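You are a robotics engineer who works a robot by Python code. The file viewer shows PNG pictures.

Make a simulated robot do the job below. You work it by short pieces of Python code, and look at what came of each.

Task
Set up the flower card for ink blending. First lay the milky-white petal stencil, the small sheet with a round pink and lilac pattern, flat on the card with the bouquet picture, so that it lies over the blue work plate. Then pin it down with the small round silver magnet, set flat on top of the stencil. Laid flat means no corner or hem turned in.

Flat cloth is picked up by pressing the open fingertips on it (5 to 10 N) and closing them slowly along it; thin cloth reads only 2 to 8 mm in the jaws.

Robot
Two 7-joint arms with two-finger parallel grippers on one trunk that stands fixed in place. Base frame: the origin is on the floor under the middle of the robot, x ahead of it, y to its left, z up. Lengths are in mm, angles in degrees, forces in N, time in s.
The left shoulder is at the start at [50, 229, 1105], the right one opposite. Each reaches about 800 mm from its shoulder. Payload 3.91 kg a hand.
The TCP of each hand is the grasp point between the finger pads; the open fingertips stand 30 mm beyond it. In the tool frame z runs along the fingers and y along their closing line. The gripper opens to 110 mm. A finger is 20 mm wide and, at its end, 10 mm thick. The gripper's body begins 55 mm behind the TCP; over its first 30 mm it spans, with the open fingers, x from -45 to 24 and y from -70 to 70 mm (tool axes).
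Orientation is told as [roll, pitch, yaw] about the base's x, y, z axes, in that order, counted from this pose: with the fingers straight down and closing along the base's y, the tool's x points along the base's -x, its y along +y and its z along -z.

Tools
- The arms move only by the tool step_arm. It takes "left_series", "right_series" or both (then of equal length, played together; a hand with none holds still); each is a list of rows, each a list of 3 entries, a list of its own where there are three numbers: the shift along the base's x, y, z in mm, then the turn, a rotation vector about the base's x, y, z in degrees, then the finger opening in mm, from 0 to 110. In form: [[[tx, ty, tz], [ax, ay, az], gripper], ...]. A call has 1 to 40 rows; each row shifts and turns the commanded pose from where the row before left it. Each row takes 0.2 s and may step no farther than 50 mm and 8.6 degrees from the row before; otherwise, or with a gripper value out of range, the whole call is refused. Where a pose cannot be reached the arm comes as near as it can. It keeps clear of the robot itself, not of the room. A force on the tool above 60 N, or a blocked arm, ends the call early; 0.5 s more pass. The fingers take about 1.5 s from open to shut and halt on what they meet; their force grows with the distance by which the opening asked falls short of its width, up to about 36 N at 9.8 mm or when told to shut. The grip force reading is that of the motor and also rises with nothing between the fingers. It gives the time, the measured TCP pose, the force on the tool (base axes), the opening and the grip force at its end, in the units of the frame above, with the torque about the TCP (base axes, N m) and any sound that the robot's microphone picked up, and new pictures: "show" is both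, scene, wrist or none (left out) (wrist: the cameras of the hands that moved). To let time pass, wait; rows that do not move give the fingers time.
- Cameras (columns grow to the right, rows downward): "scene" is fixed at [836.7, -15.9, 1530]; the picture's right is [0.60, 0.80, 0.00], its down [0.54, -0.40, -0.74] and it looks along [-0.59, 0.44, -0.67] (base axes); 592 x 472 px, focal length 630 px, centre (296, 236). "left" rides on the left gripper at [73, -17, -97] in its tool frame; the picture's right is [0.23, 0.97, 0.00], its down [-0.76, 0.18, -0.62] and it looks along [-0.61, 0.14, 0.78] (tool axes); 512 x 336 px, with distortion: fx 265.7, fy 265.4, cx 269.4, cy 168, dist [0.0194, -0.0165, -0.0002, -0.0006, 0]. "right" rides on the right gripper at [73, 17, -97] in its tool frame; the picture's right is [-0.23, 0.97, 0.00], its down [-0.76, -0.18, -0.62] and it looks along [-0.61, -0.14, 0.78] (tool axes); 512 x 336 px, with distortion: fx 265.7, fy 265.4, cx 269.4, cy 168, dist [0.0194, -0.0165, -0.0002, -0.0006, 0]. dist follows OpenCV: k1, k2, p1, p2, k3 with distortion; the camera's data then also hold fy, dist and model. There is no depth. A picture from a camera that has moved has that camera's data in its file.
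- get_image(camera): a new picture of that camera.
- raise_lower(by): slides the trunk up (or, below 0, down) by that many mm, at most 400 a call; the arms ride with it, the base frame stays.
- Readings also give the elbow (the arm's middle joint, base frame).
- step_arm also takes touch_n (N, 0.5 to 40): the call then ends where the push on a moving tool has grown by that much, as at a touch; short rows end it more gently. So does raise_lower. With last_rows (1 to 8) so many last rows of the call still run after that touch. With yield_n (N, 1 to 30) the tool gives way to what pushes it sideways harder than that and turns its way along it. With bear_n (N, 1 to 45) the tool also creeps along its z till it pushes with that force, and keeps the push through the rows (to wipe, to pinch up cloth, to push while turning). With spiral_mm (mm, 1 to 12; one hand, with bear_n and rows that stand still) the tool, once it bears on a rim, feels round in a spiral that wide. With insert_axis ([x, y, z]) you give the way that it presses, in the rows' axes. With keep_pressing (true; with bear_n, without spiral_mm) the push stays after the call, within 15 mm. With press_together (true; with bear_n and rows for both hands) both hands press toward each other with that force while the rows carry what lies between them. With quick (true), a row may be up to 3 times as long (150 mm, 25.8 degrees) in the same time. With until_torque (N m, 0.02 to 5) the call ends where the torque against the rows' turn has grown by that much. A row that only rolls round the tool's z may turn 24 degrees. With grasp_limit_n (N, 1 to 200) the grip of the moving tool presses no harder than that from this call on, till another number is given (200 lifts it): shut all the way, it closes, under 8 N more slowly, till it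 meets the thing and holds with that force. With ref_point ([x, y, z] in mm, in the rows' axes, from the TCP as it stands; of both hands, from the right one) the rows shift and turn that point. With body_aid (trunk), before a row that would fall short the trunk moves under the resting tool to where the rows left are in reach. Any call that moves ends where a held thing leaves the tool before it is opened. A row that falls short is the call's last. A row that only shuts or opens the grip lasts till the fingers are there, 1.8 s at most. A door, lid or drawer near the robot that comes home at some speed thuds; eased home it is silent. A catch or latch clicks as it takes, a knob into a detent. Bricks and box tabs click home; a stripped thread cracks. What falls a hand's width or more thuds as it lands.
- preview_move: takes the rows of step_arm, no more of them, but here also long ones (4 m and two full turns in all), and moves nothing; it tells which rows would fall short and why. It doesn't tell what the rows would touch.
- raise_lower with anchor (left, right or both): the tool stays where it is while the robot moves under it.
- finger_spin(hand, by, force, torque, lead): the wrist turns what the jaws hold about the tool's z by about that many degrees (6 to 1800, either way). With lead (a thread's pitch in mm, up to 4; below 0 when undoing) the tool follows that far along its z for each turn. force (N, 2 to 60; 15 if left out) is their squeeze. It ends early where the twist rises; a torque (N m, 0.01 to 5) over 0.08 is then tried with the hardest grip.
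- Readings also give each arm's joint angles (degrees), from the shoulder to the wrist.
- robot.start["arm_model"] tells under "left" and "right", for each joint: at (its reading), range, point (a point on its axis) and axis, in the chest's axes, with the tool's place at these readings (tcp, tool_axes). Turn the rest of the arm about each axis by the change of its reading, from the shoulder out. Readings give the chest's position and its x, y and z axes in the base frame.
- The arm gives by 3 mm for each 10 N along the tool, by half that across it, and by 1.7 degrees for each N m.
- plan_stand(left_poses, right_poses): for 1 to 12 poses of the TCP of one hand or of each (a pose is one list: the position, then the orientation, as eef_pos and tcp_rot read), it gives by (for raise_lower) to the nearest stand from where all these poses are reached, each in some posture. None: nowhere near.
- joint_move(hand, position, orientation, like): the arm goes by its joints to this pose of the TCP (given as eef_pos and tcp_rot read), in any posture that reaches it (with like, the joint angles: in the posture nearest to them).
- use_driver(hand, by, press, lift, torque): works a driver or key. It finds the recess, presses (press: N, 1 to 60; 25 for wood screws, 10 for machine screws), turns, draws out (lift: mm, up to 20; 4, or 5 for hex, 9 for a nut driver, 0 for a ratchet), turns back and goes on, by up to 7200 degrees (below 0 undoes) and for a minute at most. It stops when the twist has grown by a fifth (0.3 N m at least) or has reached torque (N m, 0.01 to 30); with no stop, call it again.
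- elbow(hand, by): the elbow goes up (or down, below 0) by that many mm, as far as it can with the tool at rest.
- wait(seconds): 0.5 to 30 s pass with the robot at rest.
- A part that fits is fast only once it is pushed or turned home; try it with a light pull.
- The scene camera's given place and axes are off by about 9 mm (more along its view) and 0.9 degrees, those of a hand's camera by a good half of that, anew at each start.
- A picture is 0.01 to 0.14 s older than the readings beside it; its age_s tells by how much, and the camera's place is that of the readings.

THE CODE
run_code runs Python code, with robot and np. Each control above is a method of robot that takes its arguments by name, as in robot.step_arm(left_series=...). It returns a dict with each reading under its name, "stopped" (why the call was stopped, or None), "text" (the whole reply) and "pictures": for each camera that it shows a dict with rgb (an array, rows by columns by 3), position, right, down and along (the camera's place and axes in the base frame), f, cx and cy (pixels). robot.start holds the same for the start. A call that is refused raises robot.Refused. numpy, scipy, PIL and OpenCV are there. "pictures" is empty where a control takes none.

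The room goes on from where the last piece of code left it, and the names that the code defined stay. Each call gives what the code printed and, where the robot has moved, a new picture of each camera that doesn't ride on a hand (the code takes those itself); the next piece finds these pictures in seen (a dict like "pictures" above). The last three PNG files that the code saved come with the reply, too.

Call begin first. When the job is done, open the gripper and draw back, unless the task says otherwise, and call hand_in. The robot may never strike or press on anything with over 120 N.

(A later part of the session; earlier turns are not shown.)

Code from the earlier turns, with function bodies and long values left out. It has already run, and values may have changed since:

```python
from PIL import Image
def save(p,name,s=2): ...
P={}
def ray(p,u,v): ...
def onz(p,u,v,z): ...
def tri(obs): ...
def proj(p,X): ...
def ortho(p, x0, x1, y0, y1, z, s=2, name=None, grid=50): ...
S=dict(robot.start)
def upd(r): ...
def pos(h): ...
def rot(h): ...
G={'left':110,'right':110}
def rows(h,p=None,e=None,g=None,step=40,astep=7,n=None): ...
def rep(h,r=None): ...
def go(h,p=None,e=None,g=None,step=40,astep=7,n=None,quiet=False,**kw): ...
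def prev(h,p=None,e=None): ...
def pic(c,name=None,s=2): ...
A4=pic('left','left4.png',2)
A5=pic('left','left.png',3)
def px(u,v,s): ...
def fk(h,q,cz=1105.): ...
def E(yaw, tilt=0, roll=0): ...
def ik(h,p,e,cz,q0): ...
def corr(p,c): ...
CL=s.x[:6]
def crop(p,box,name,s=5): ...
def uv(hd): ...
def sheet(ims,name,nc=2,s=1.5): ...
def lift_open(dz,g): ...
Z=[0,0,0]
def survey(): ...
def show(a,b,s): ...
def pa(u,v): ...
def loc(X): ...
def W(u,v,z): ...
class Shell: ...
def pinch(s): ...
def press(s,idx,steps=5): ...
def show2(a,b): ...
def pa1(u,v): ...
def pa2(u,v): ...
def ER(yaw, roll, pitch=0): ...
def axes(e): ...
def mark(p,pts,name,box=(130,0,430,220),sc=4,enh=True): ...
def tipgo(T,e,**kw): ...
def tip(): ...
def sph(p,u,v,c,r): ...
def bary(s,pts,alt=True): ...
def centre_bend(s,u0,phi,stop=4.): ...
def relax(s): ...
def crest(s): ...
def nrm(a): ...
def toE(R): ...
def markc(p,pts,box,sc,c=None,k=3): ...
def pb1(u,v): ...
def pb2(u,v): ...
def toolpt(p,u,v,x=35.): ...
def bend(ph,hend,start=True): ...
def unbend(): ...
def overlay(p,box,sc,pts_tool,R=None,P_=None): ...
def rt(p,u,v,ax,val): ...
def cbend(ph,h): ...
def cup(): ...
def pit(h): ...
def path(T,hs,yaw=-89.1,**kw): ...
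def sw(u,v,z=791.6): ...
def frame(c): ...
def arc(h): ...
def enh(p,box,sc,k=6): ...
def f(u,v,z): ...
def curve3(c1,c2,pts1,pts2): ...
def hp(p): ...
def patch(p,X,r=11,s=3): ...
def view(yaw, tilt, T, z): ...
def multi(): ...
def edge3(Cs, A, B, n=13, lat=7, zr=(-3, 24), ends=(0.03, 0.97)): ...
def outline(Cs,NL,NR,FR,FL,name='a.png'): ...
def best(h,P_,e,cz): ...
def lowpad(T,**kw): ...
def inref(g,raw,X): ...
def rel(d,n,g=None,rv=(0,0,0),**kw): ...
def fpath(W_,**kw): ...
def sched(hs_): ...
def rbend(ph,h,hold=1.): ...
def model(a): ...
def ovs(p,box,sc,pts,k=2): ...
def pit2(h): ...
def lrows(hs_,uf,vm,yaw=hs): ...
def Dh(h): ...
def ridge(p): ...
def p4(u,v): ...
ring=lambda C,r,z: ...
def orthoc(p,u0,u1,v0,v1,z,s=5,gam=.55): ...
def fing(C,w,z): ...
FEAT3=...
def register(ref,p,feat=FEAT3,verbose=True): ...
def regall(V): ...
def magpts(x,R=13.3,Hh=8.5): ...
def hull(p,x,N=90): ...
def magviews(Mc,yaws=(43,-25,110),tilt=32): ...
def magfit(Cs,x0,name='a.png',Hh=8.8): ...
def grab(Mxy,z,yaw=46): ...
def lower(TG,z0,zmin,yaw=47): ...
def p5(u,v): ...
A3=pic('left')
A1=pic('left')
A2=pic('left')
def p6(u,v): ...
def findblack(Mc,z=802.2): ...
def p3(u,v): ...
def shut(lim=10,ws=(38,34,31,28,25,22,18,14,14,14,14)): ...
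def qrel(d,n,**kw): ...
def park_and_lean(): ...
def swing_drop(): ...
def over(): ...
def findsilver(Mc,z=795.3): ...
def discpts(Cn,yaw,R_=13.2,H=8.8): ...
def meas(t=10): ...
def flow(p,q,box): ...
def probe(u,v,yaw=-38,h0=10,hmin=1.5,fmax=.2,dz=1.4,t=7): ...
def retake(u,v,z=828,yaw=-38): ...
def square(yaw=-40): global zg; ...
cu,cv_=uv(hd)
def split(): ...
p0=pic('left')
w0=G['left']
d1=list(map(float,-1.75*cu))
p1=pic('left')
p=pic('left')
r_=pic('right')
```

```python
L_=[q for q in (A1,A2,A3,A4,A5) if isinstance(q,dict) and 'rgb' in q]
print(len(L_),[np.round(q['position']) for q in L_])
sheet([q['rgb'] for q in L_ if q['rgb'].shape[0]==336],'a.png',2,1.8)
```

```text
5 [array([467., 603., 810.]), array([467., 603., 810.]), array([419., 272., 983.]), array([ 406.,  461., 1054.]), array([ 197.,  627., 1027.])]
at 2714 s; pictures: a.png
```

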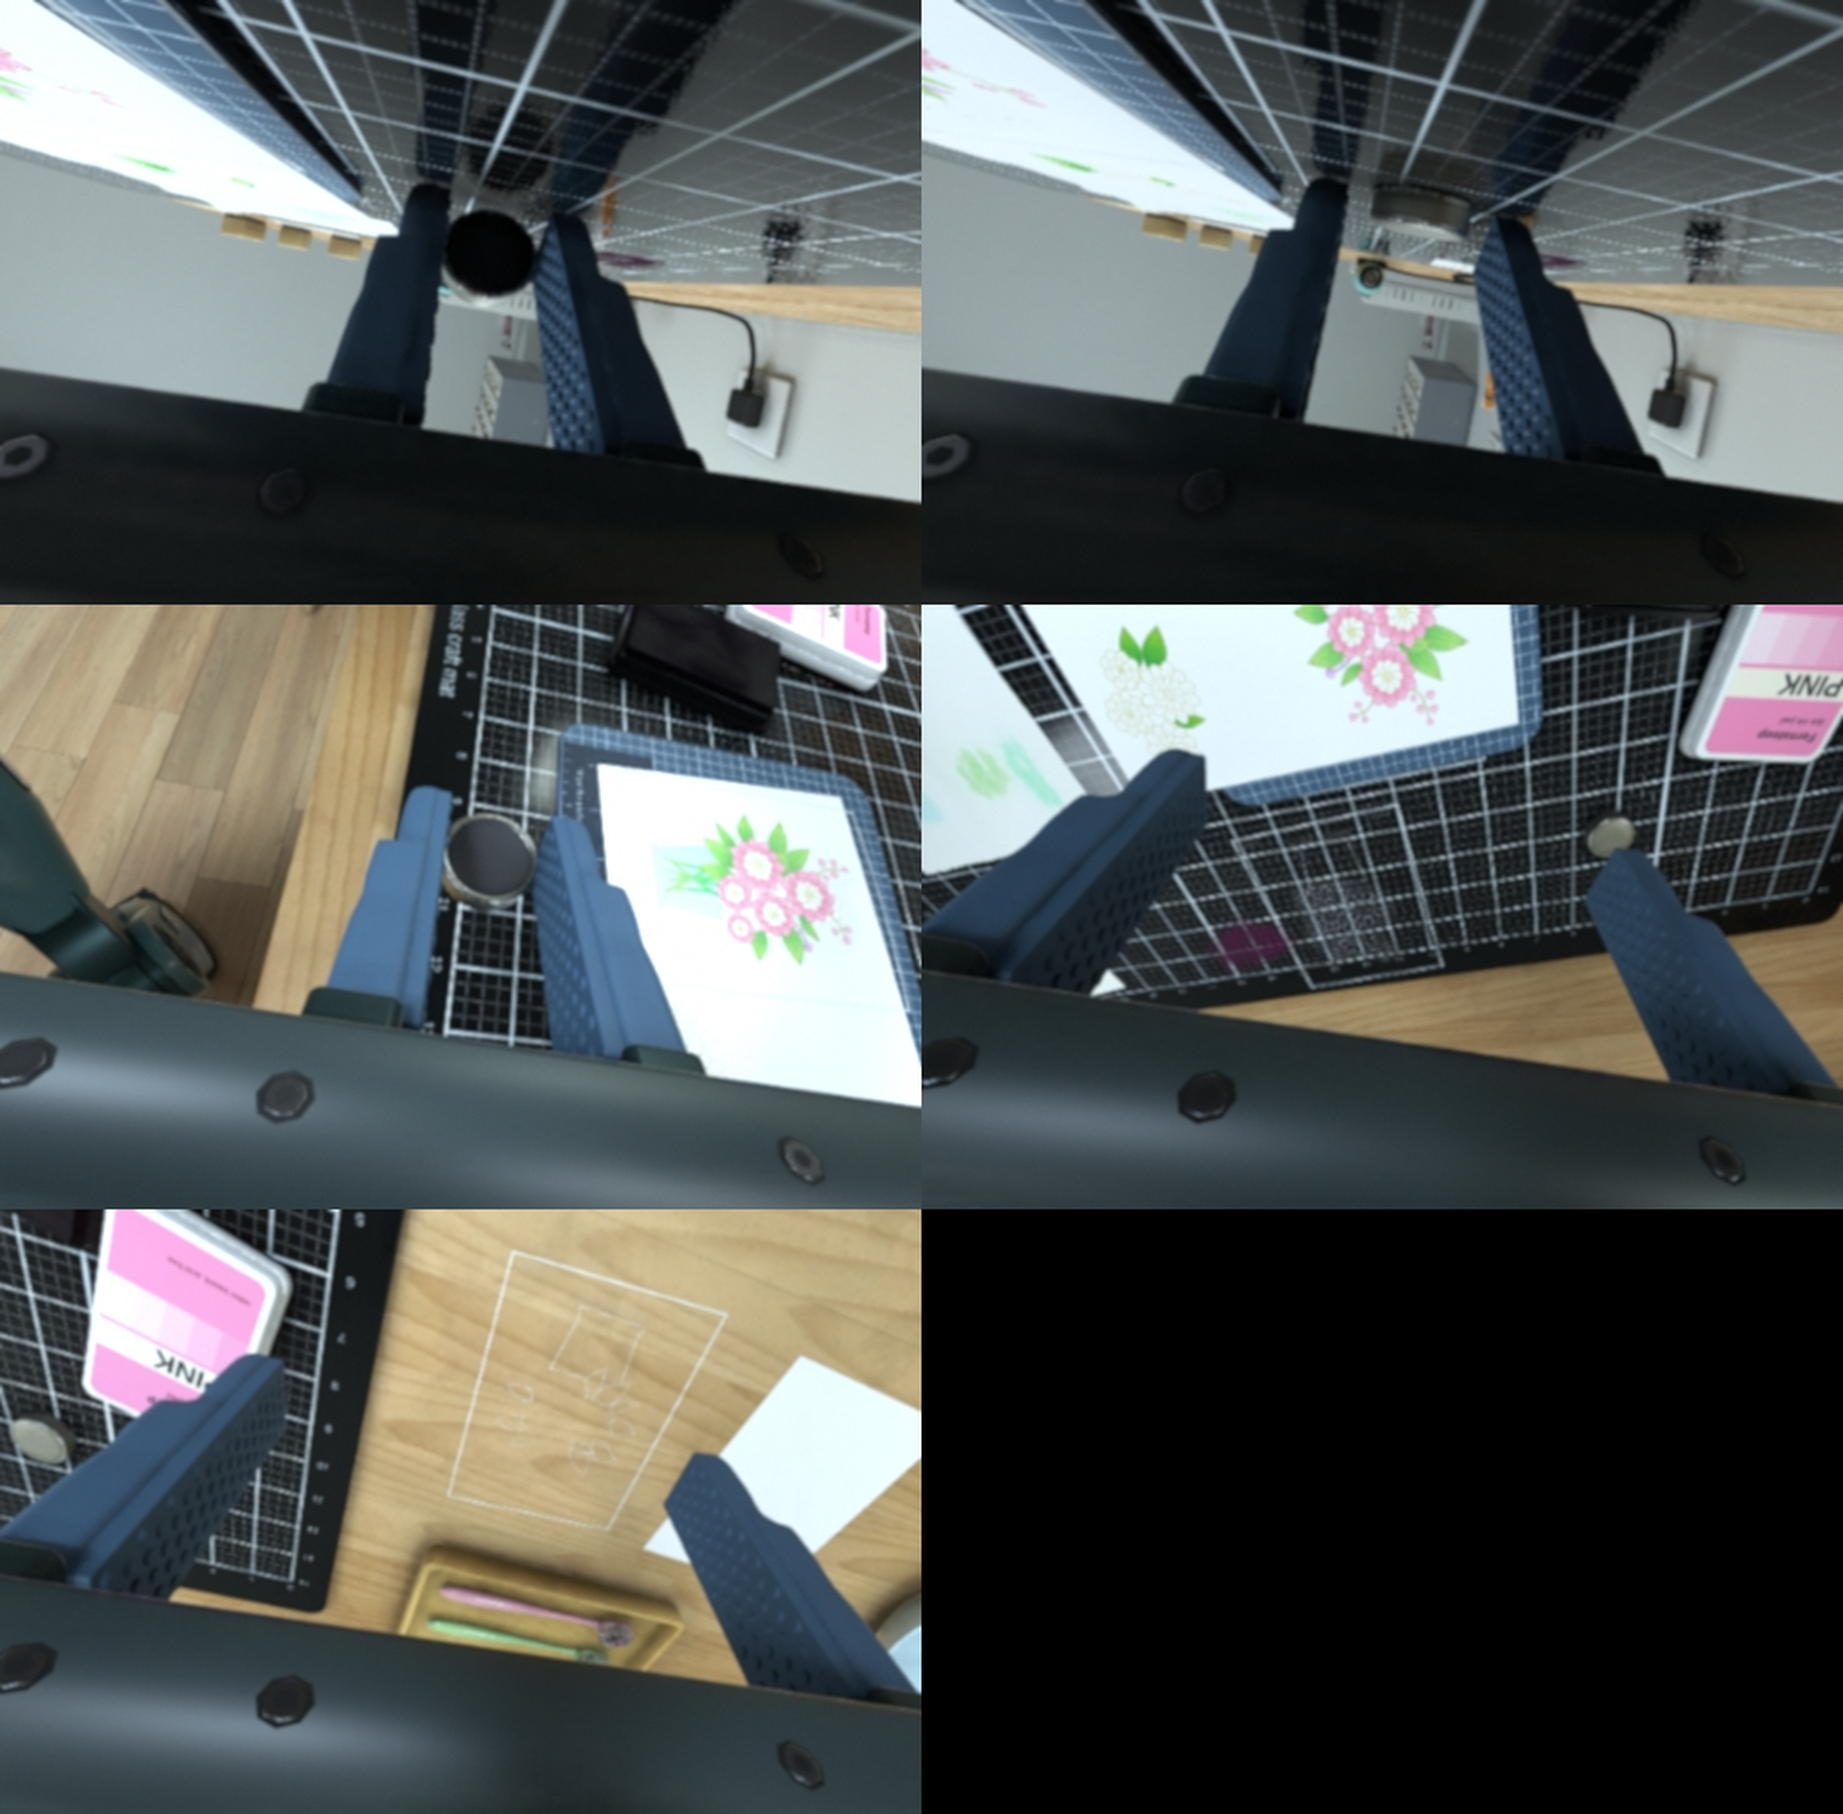

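```python
qrel([0,0,60.],5)
e=E(-15,35);pT=W(140,-300,960)
print(robot.preview_move(left_series=rows('left',pT,e))['text'][:200])
go('left',pT,e,g=110,step=20,astep=6);upd(robot.wait(seconds=1));p=pic('left','a.png',3)
```

```text
every row is in reach
left t 2718.7 pos [667.9, 338.7, 960.2] rot [-0.1, -35.0, -14.7] F [-1.2, 0.7, -0.9] T [-0.03, -0.04, -0.03] w 109.8 ff 0.1 stop None
at 2720 s; pictures: scene, a.png
```

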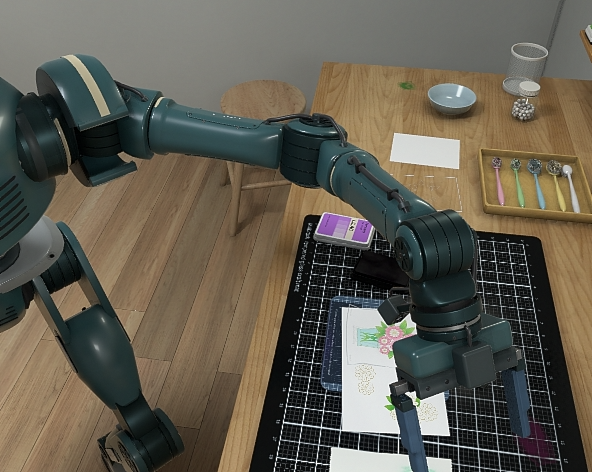

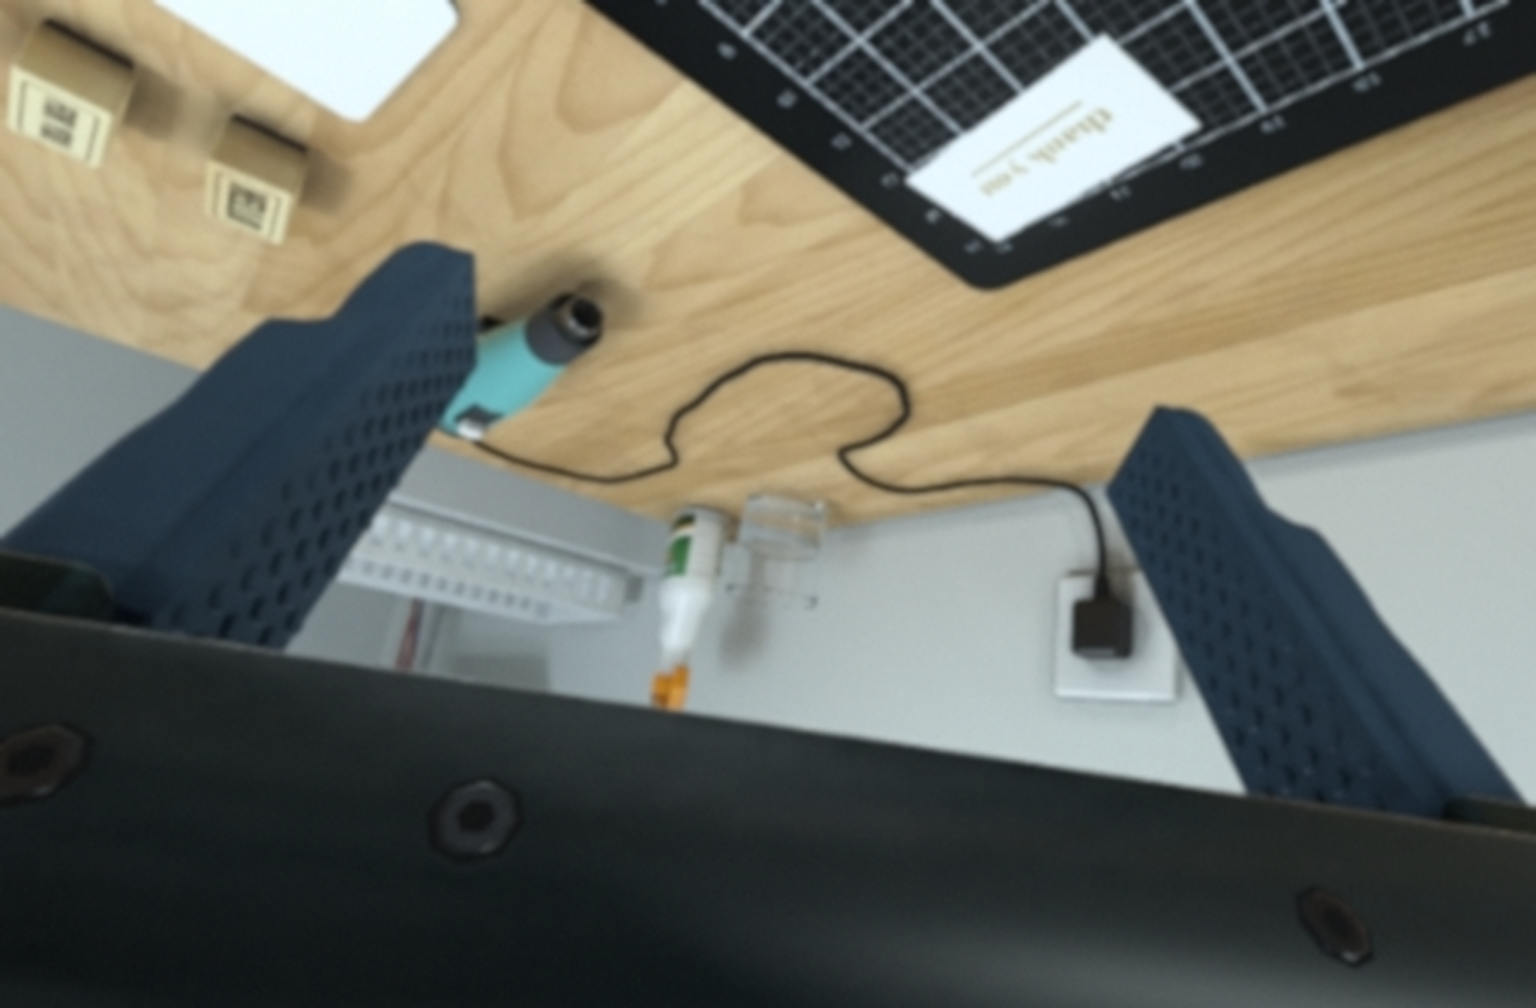

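```python
go('left',W(150,-80,900),E(40,10),g=24,step=20,astep=6,quiet=True)
hd=50.9;cu,cv_=uv(hd);e=E(hd,6)
Tp=W(137.5,-46,0)+10*cu
tipgo(Tp+[0,0,830],e,step=10,astep=5,quiet=True);tipgo(Tp+[0,0,797],e,step=3,quiet=True);upd(robot.wait(seconds=1.2));rep('left');print(loc(tip()))
p=pic('left');R=axes(S['left_tcp_rot'])
fp=[tip()+s*R[:,1]+10*R[:,0] for s in(-22,-12,12,22)]
Image.fromarray(markc(p,fp+[q*[1,1,0]+[0,0,790.5] for q in fp],(150,0,410,170),5,CL,2)).save('a.png')
```

```text
left t 2728.0 pos [497.8, 527.0, 827.6] rot [0.0, -6.0, 50.9] F [0.2, -0.5, -0.2] T [0.01, 0.01, 0.01] w 23.6 ff 0.0 stop None
[147.34 -44.87   6.16]
at 2728 s; pictures: scene, a.png
```

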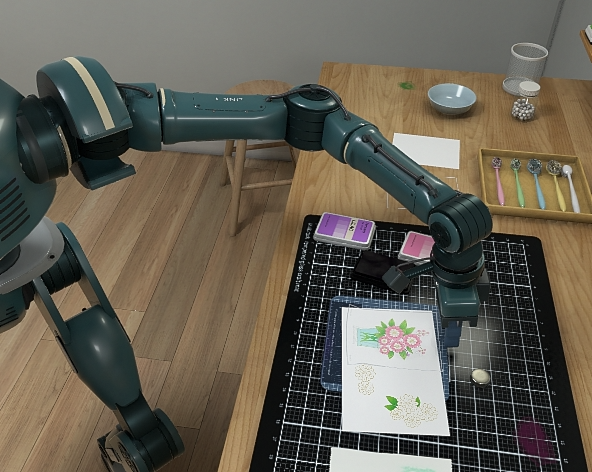

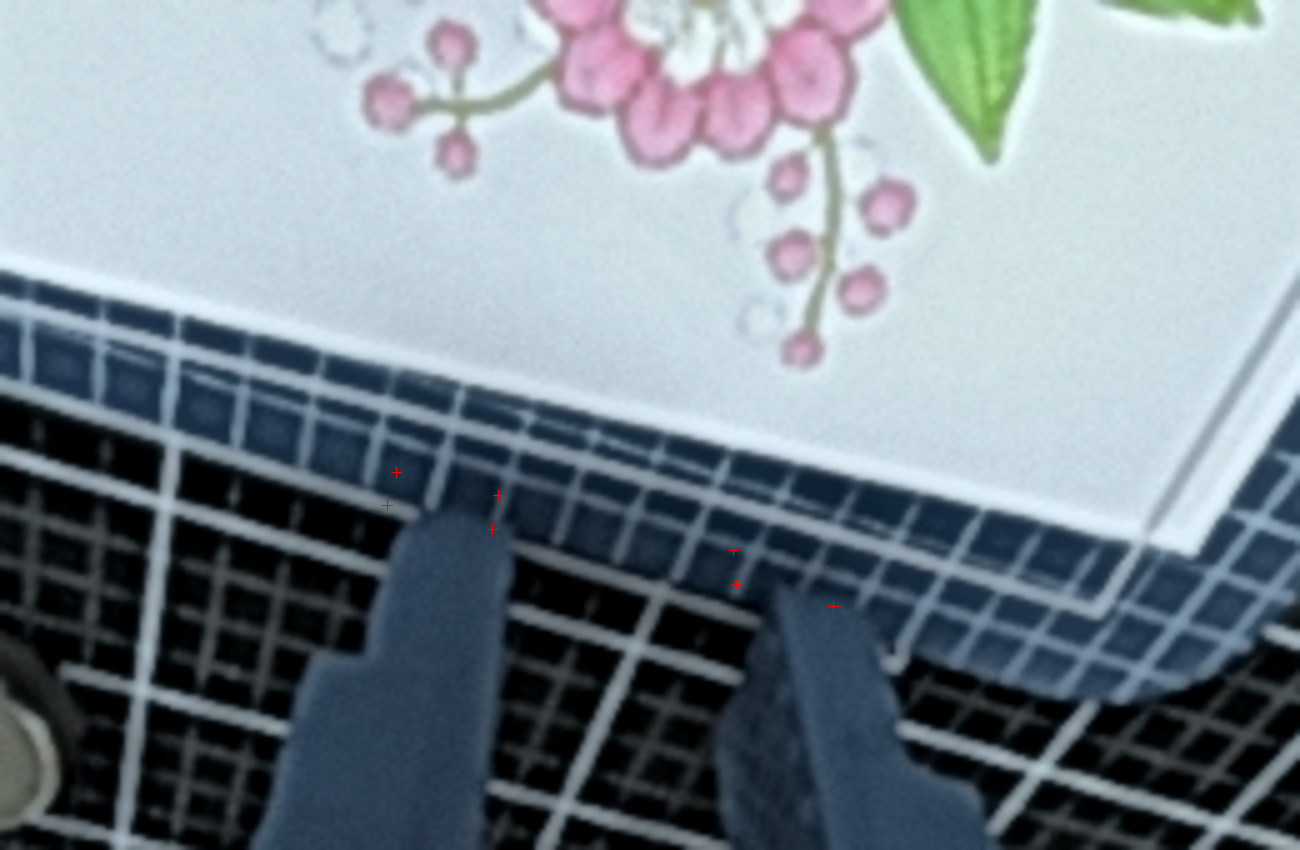

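```python
qrel(-1.5*cu,3)
upd(robot.step_arm(left_series=[[[0,0,-.25],Z,24]]*36,touch_n=1.5));print(S['stopped'],loc(tip()))
ims=[pic('left')];s0=pic('scene')
for k in range(2):
    upd(robot.step_arm(left_series=[[Z,Z,24]]*3+[[list(map(float,-.5*cu)),Z,24]]*7+[[Z,Z,24]]*2,bear_n=1.2));rep('left');print(loc(tip()),flow(s0,pic('scene'),(375,384,447,428)));ims.append(pic('left'))
sheet([markc(p,[],(150,0,410,170),3,CL,2) for p in ims],'a.png',2,1.1)
```

```text
stopped in row 35 (left hand): the force on the tool changed by as much as was asked; the commanded pose now lies on the row's line, as far along as the tool got [144.7  -46.1   -1.44]
left t 2738.8 pos [494.7, 523.9, 821.3] rot [0.0, -6.0, 50.9] F [0.2, 0.1, 2.3] T [-0.01, 0.05, 0.0] w 23.5 ff 0.1 stop None
[142.96 -45.03  -0.14] [-0.44  0.47]
left t 2741.5 pos [492.1, 520.1, 820.2] rot [0.0, -6.0, 50.9] F [0.3, 1.3, -0.9] T [-0.01, -0.02, 0.01] w 23.6 ff 0.1 stop None
[138.47 -46.04  -1.24] [-0.74  0.62]
at 2742 s; pictures: scene, a.png
```

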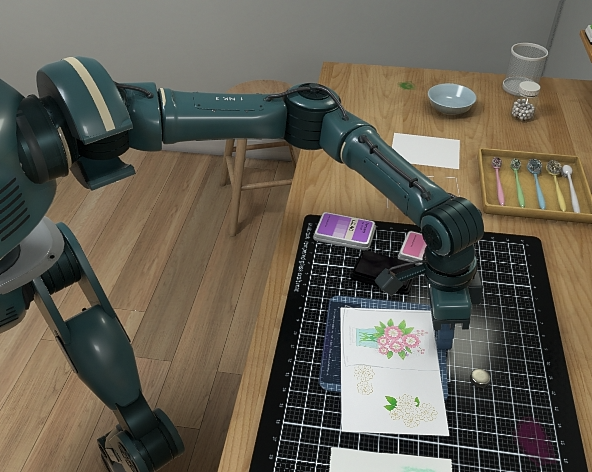

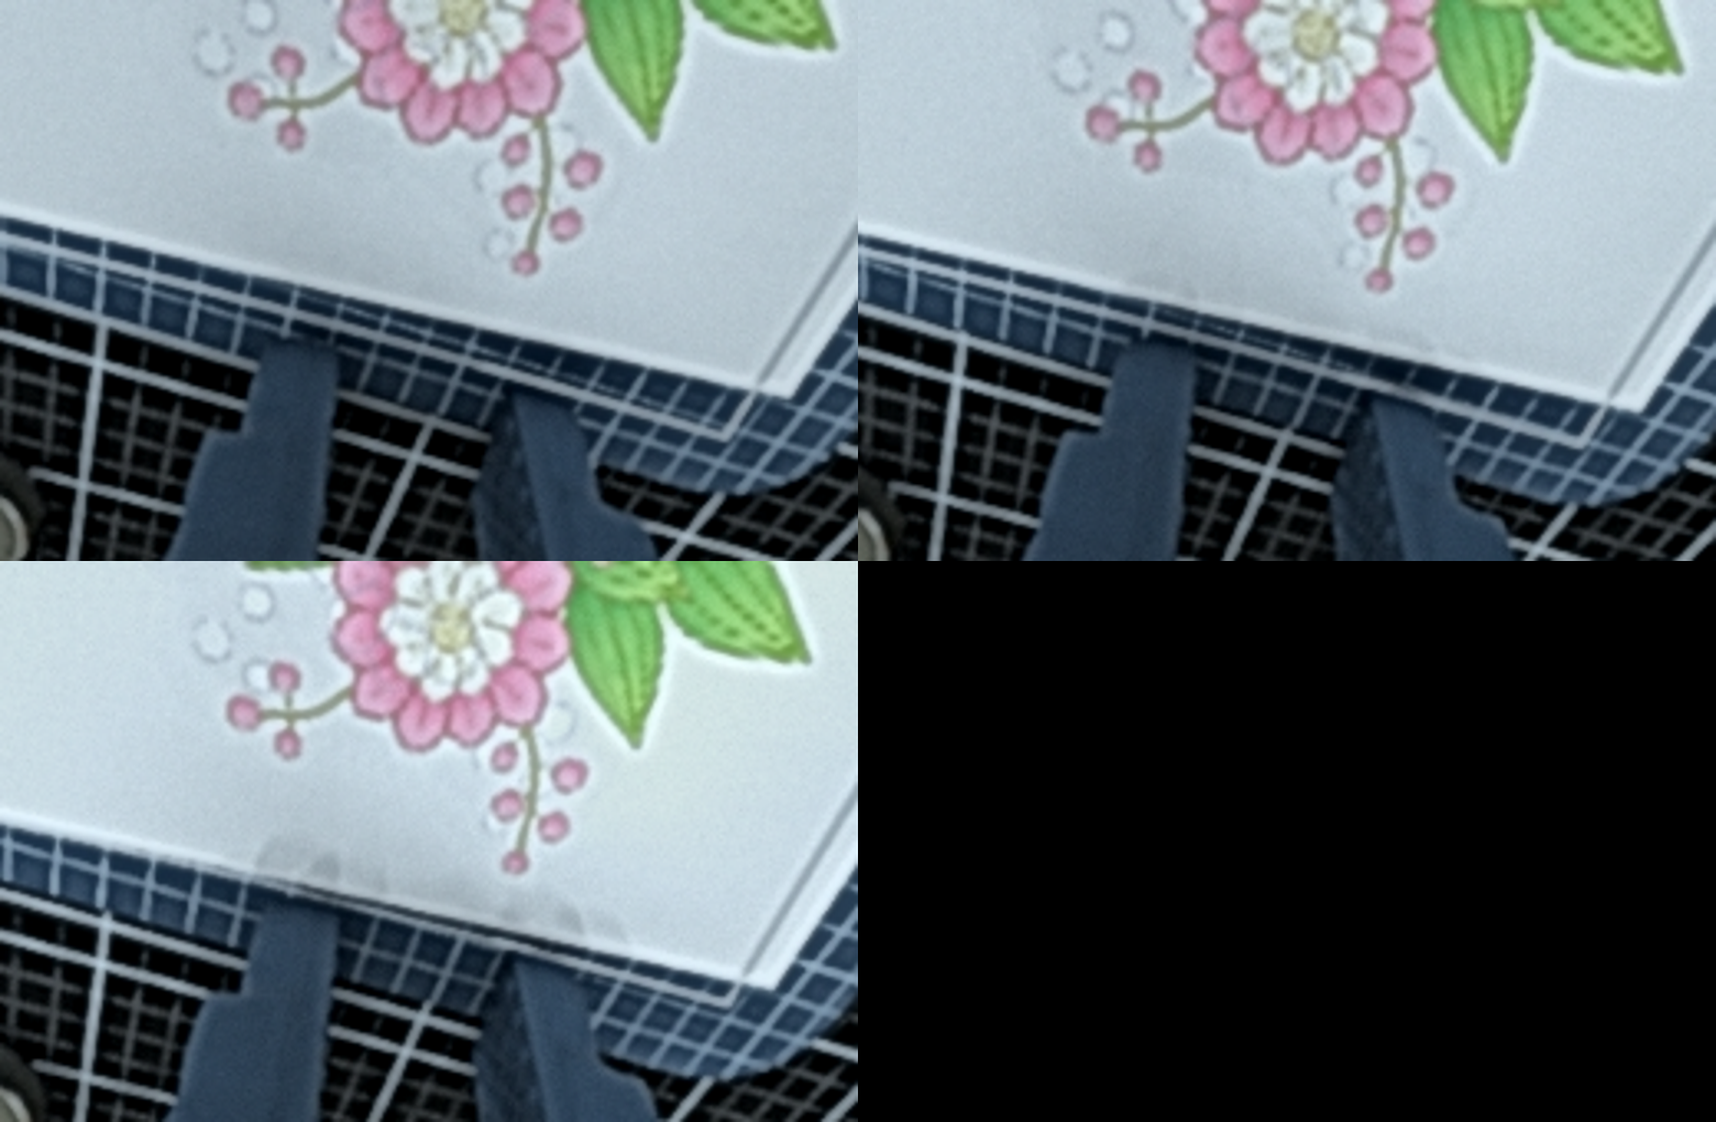

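```python
qrel(-2.2*cu,6);upd(robot.wait(seconds=.5));a1=pic('left');print(loc(tip()),flow(s0,pic('scene'),(375,384,447,428)))
qrel(5*cu+[0,0,2.],6);qrel([0,0,55.],7)
go('left',W(25,-62,885),E(47,3),g=110,step=14,quiet=True);upd(robot.wait(seconds=1));p=pic('left')
Image.fromarray(orthoc(corr(p,CL),-45,160,-165,30,792,5,1.3)).save('b.png')
Image.fromarray(markc(a1,[],(150,0,410,170),4,CL,2)).save('a.png')
```

```text
[137.   -46.31  -0.04] [-0.77  0.64]
at 2750 s; pictures: scene, b.png, a.png
```

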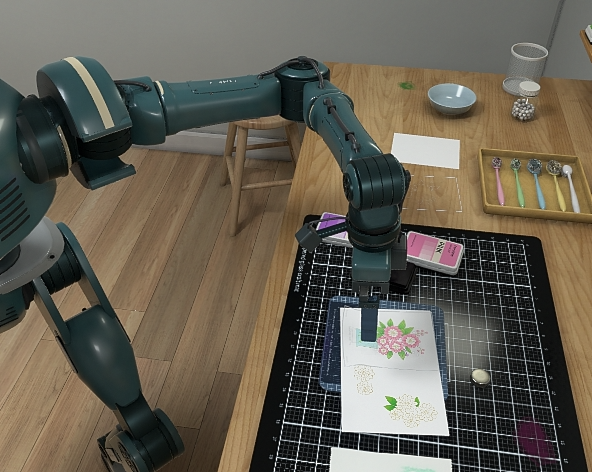

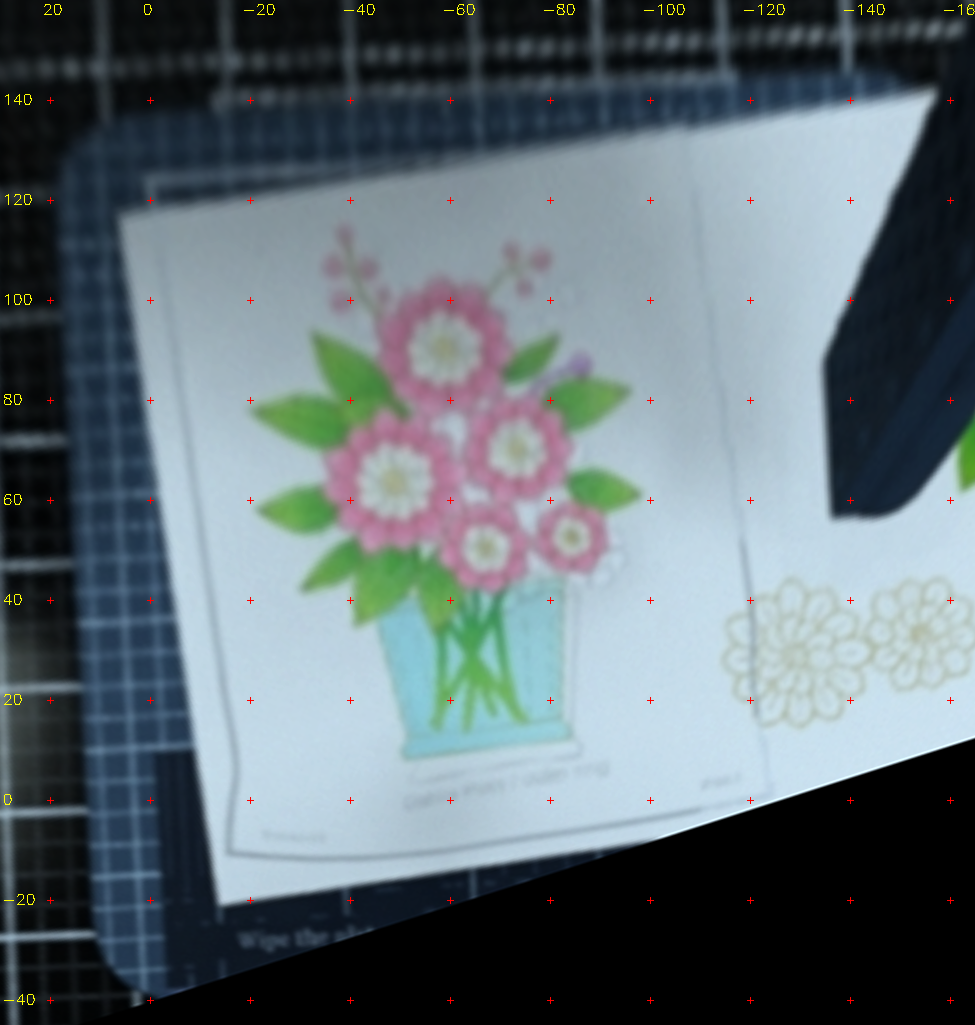

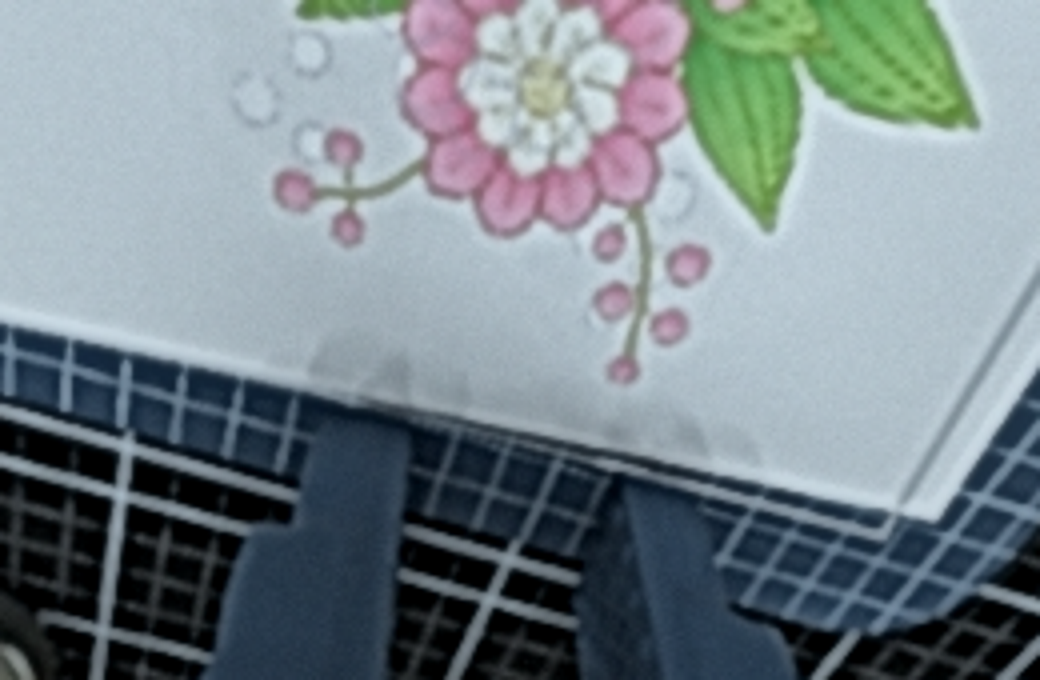

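```python
e=E(hd,6);Tp=W(128.5,-14,0)+10*cu
go('left',W(100,-30,880),e,g=4,step=14,astep=5,quiet=True)
tipgo(Tp+[0,0,830],e,step=10,astep=5,quiet=True);tipgo(Tp+[0,0,797],e,step=3,quiet=True);upd(robot.wait(seconds=1.));ims=[pic('left')];s0=pic('scene')
upd(robot.step_arm(left_series=[[[0,0,-.25],Z,4]]*36,touch_n=1.5));print(S['stopped'],loc(tip()));ims.append(pic('left'))
for k in range(2):
    qrel(-3.6*cu,8);upd(robot.wait(seconds=.5));print(loc(tip()),S['left_force'],flow(s0,pic('scene'),(375,384,447,428)));ims.append(pic('left'))
sheet([markc(p,[],(150,0,410,170),3,CL,2) for p in ims],'a.png',2,1.1)
```

```text
stopped in row 34 (left hand): the force on the tool changed by as much as was asked; the commanded pose now lies on the row's line, as far along as the tool got [140.07 -13.33  -0.72]
[136.83 -12.06  -0.32] [0.0, 0.5, 0.7] [-0.13  0.52]
[134.34 -15.38   0.08] [-0.6, 0.3, -0.4] [-0.13  0.53]
at 2769 s; pictures: scene, a.png
```

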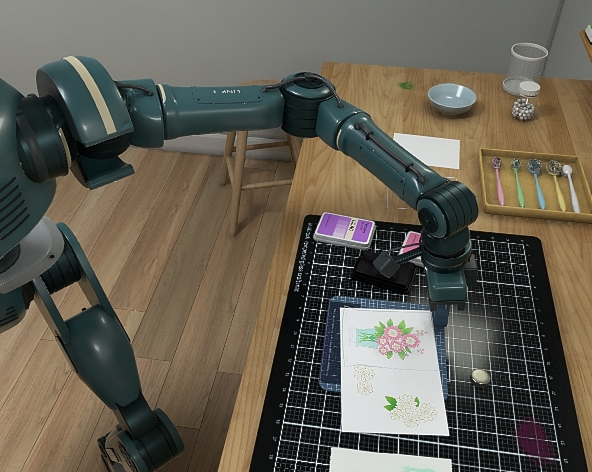

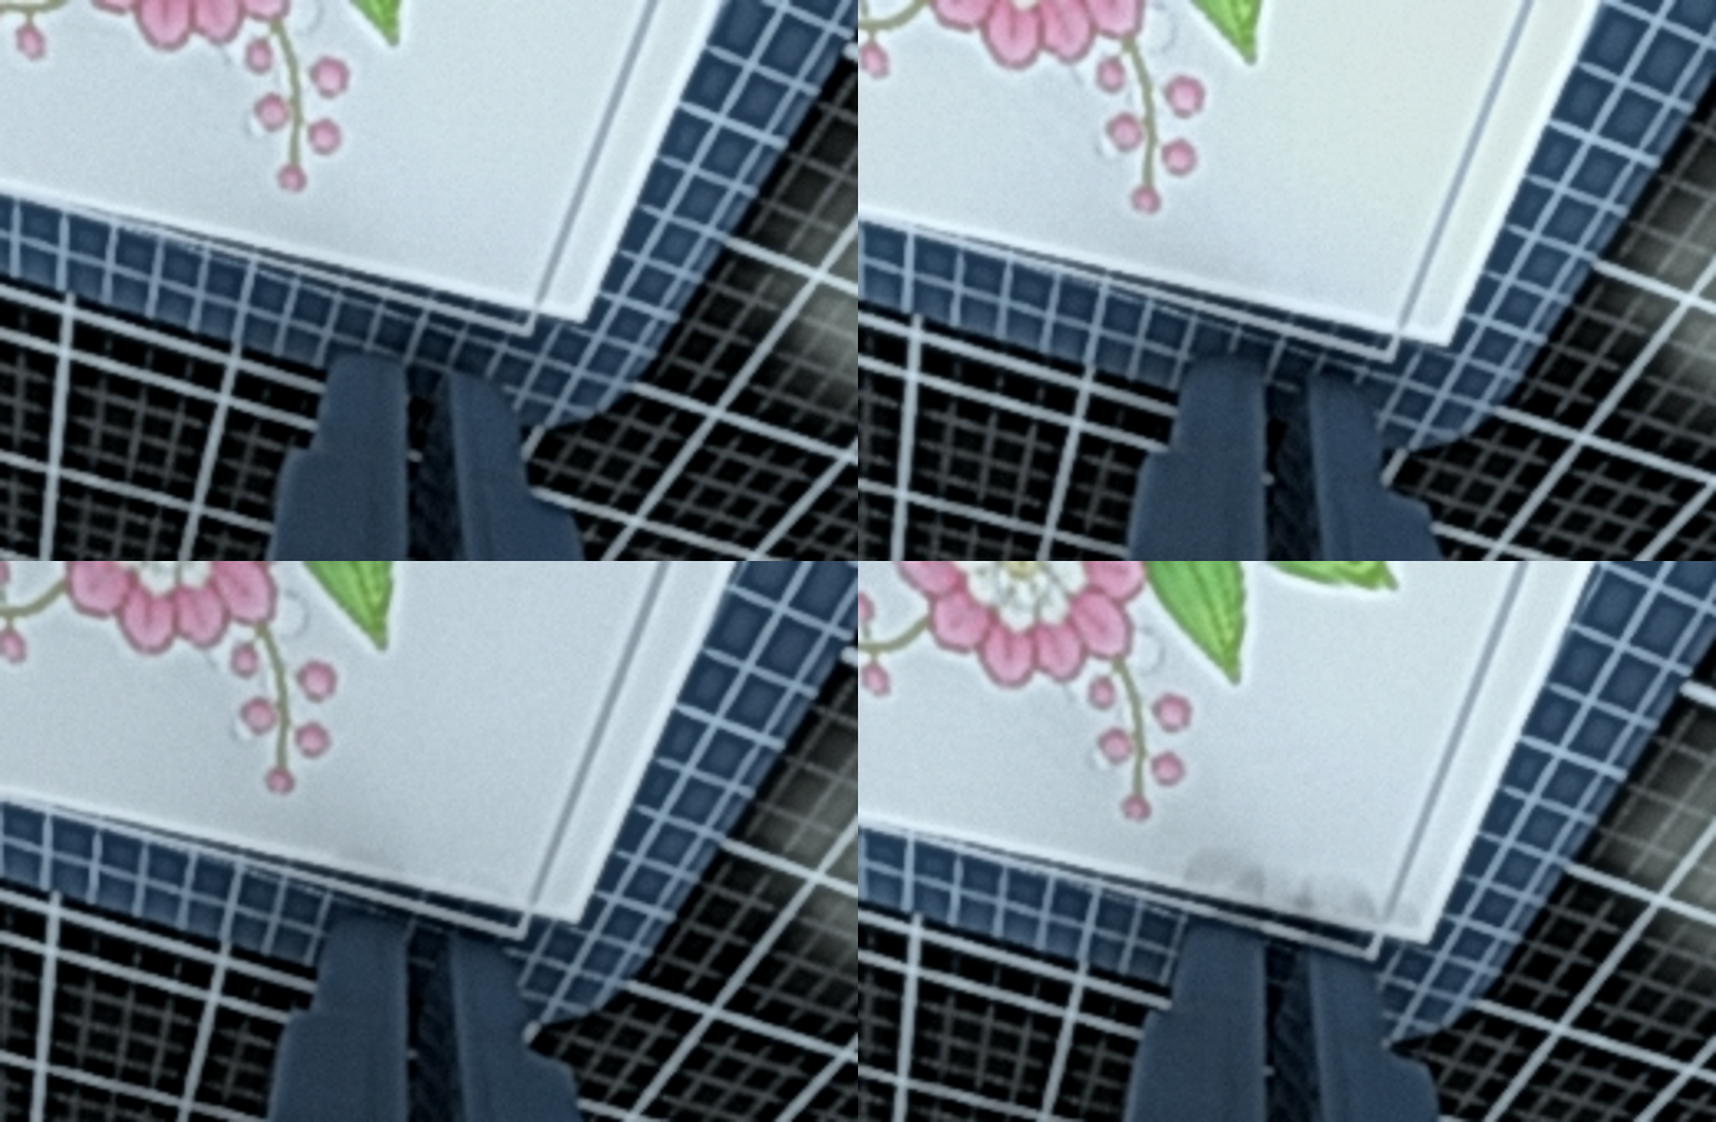

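```python
qrel(-3.8*cu,10);upd(robot.wait(seconds=.5));print(loc(tip()),S['left_force'],flow(s0,pic('scene'),(375,384,447,428)));a1=pic('left')
qrel(5*cu+[0,0,2.],6);upd(robot.wait(seconds=.5));a2=pic('left');qrel([0,0,55.],7)
go('left',W(12,-62,885),E(47,3),g=110,step=14,quiet=True);upd(robot.wait(seconds=1));p=pic('left')
Image.fromarray(orthoc(corr(p,CL),-45,160,-165,30,792,5,1.3)).save('b.png')
sheet([markc(p,[],(150,0,410,170),3,CL,2) for p in (a1,a2)],'a.png',2,1.1)
```

```text
[130.66 -13.85   0.36] [-0.1, 0.1, 0.0] [-0.03  0.61]
at 2779 s; pictures: scene, b.png, a.png
```

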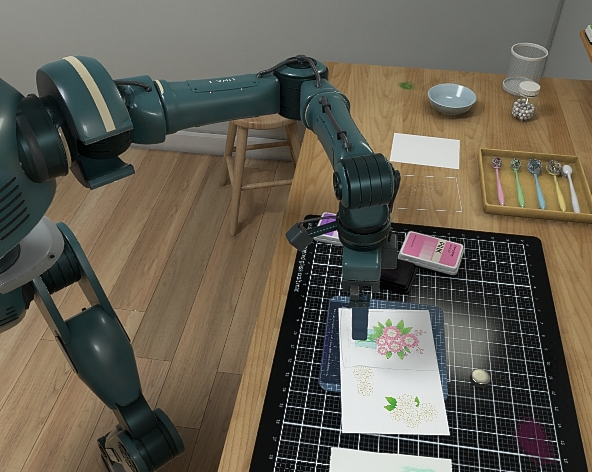

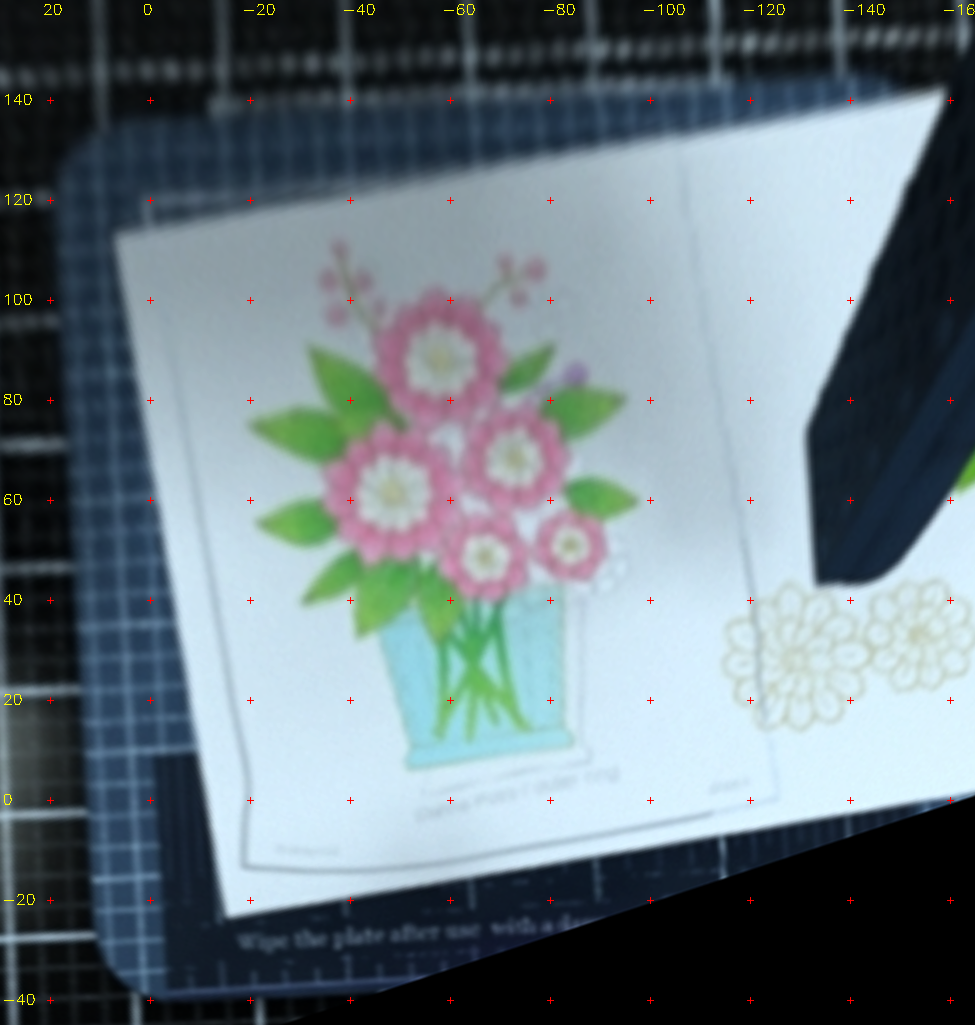

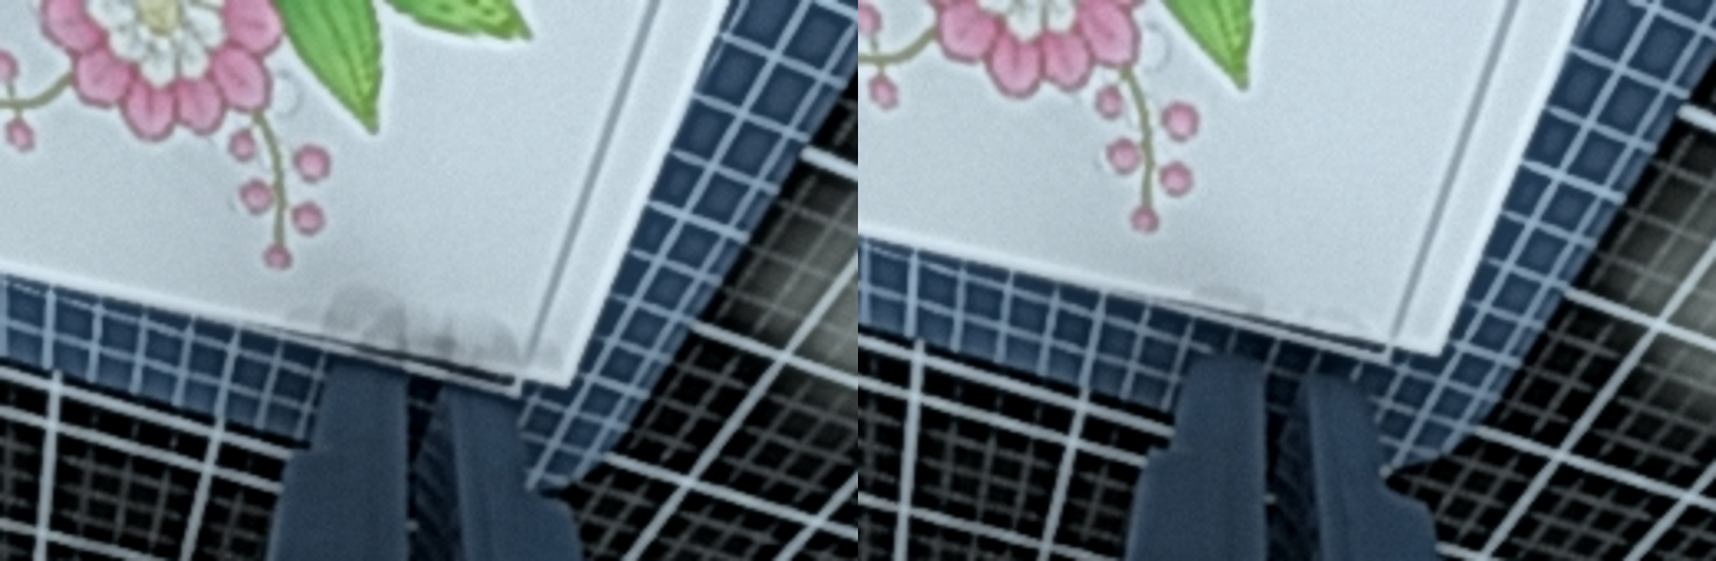

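```python
e=E(50,0)
go('left',W(-1,-31,870),e,g=4,step=10,quiet=True);tipgo(W(-1,-31,808),e,step=4,quiet=True);upd(robot.wait(seconds=.8));a1=pic('left')
upd(robot.step_arm(left_series=[[[0,0,-1.],Z,4]]*11,touch_n=1.6));upd(robot.step_arm(left_series=[[[0,0,-.25],Z,4]]*32,touch_n=1.5));print(S['stopped'],loc(tip()))
upd(robot.wait(seconds=3));a2=pic('left');qrel([0,0,12.],15);qrel([0,0,45.],6)
go('left',W(-10,-64,885),E(43,10),g=110,step=12,quiet=True)
Cs=multi(); print(FEAT3)
sheet([p['rgb'] for p in Cs],'a.png',2,1.5)
```

```text
stopped in row 30 (left hand): the force on the tool changed by as much as was asked; the commanded pose now lies on the row's line, as far along as the tool got [ -1.52 -30.17   0.4 ]
[(-26, -20, 790.5), (-26, -45, 790.5), (-26, -70, 790.5), (-24, -95, 790.5), (-22, -120, 790.5), (28, -52, 791.6), (85, -78, 791.6), (65, -88, 791.6), (108, -62, 791.6), (42, -66, 791.6), (30, -142, 791.6), (118, -45, 791.6), (116, -80, 791.6), (-14, -8, 791.0), (122, 4, 791.0), (24, -80, 791.6)]
at 2818 s; pictures: scene, a.png
```

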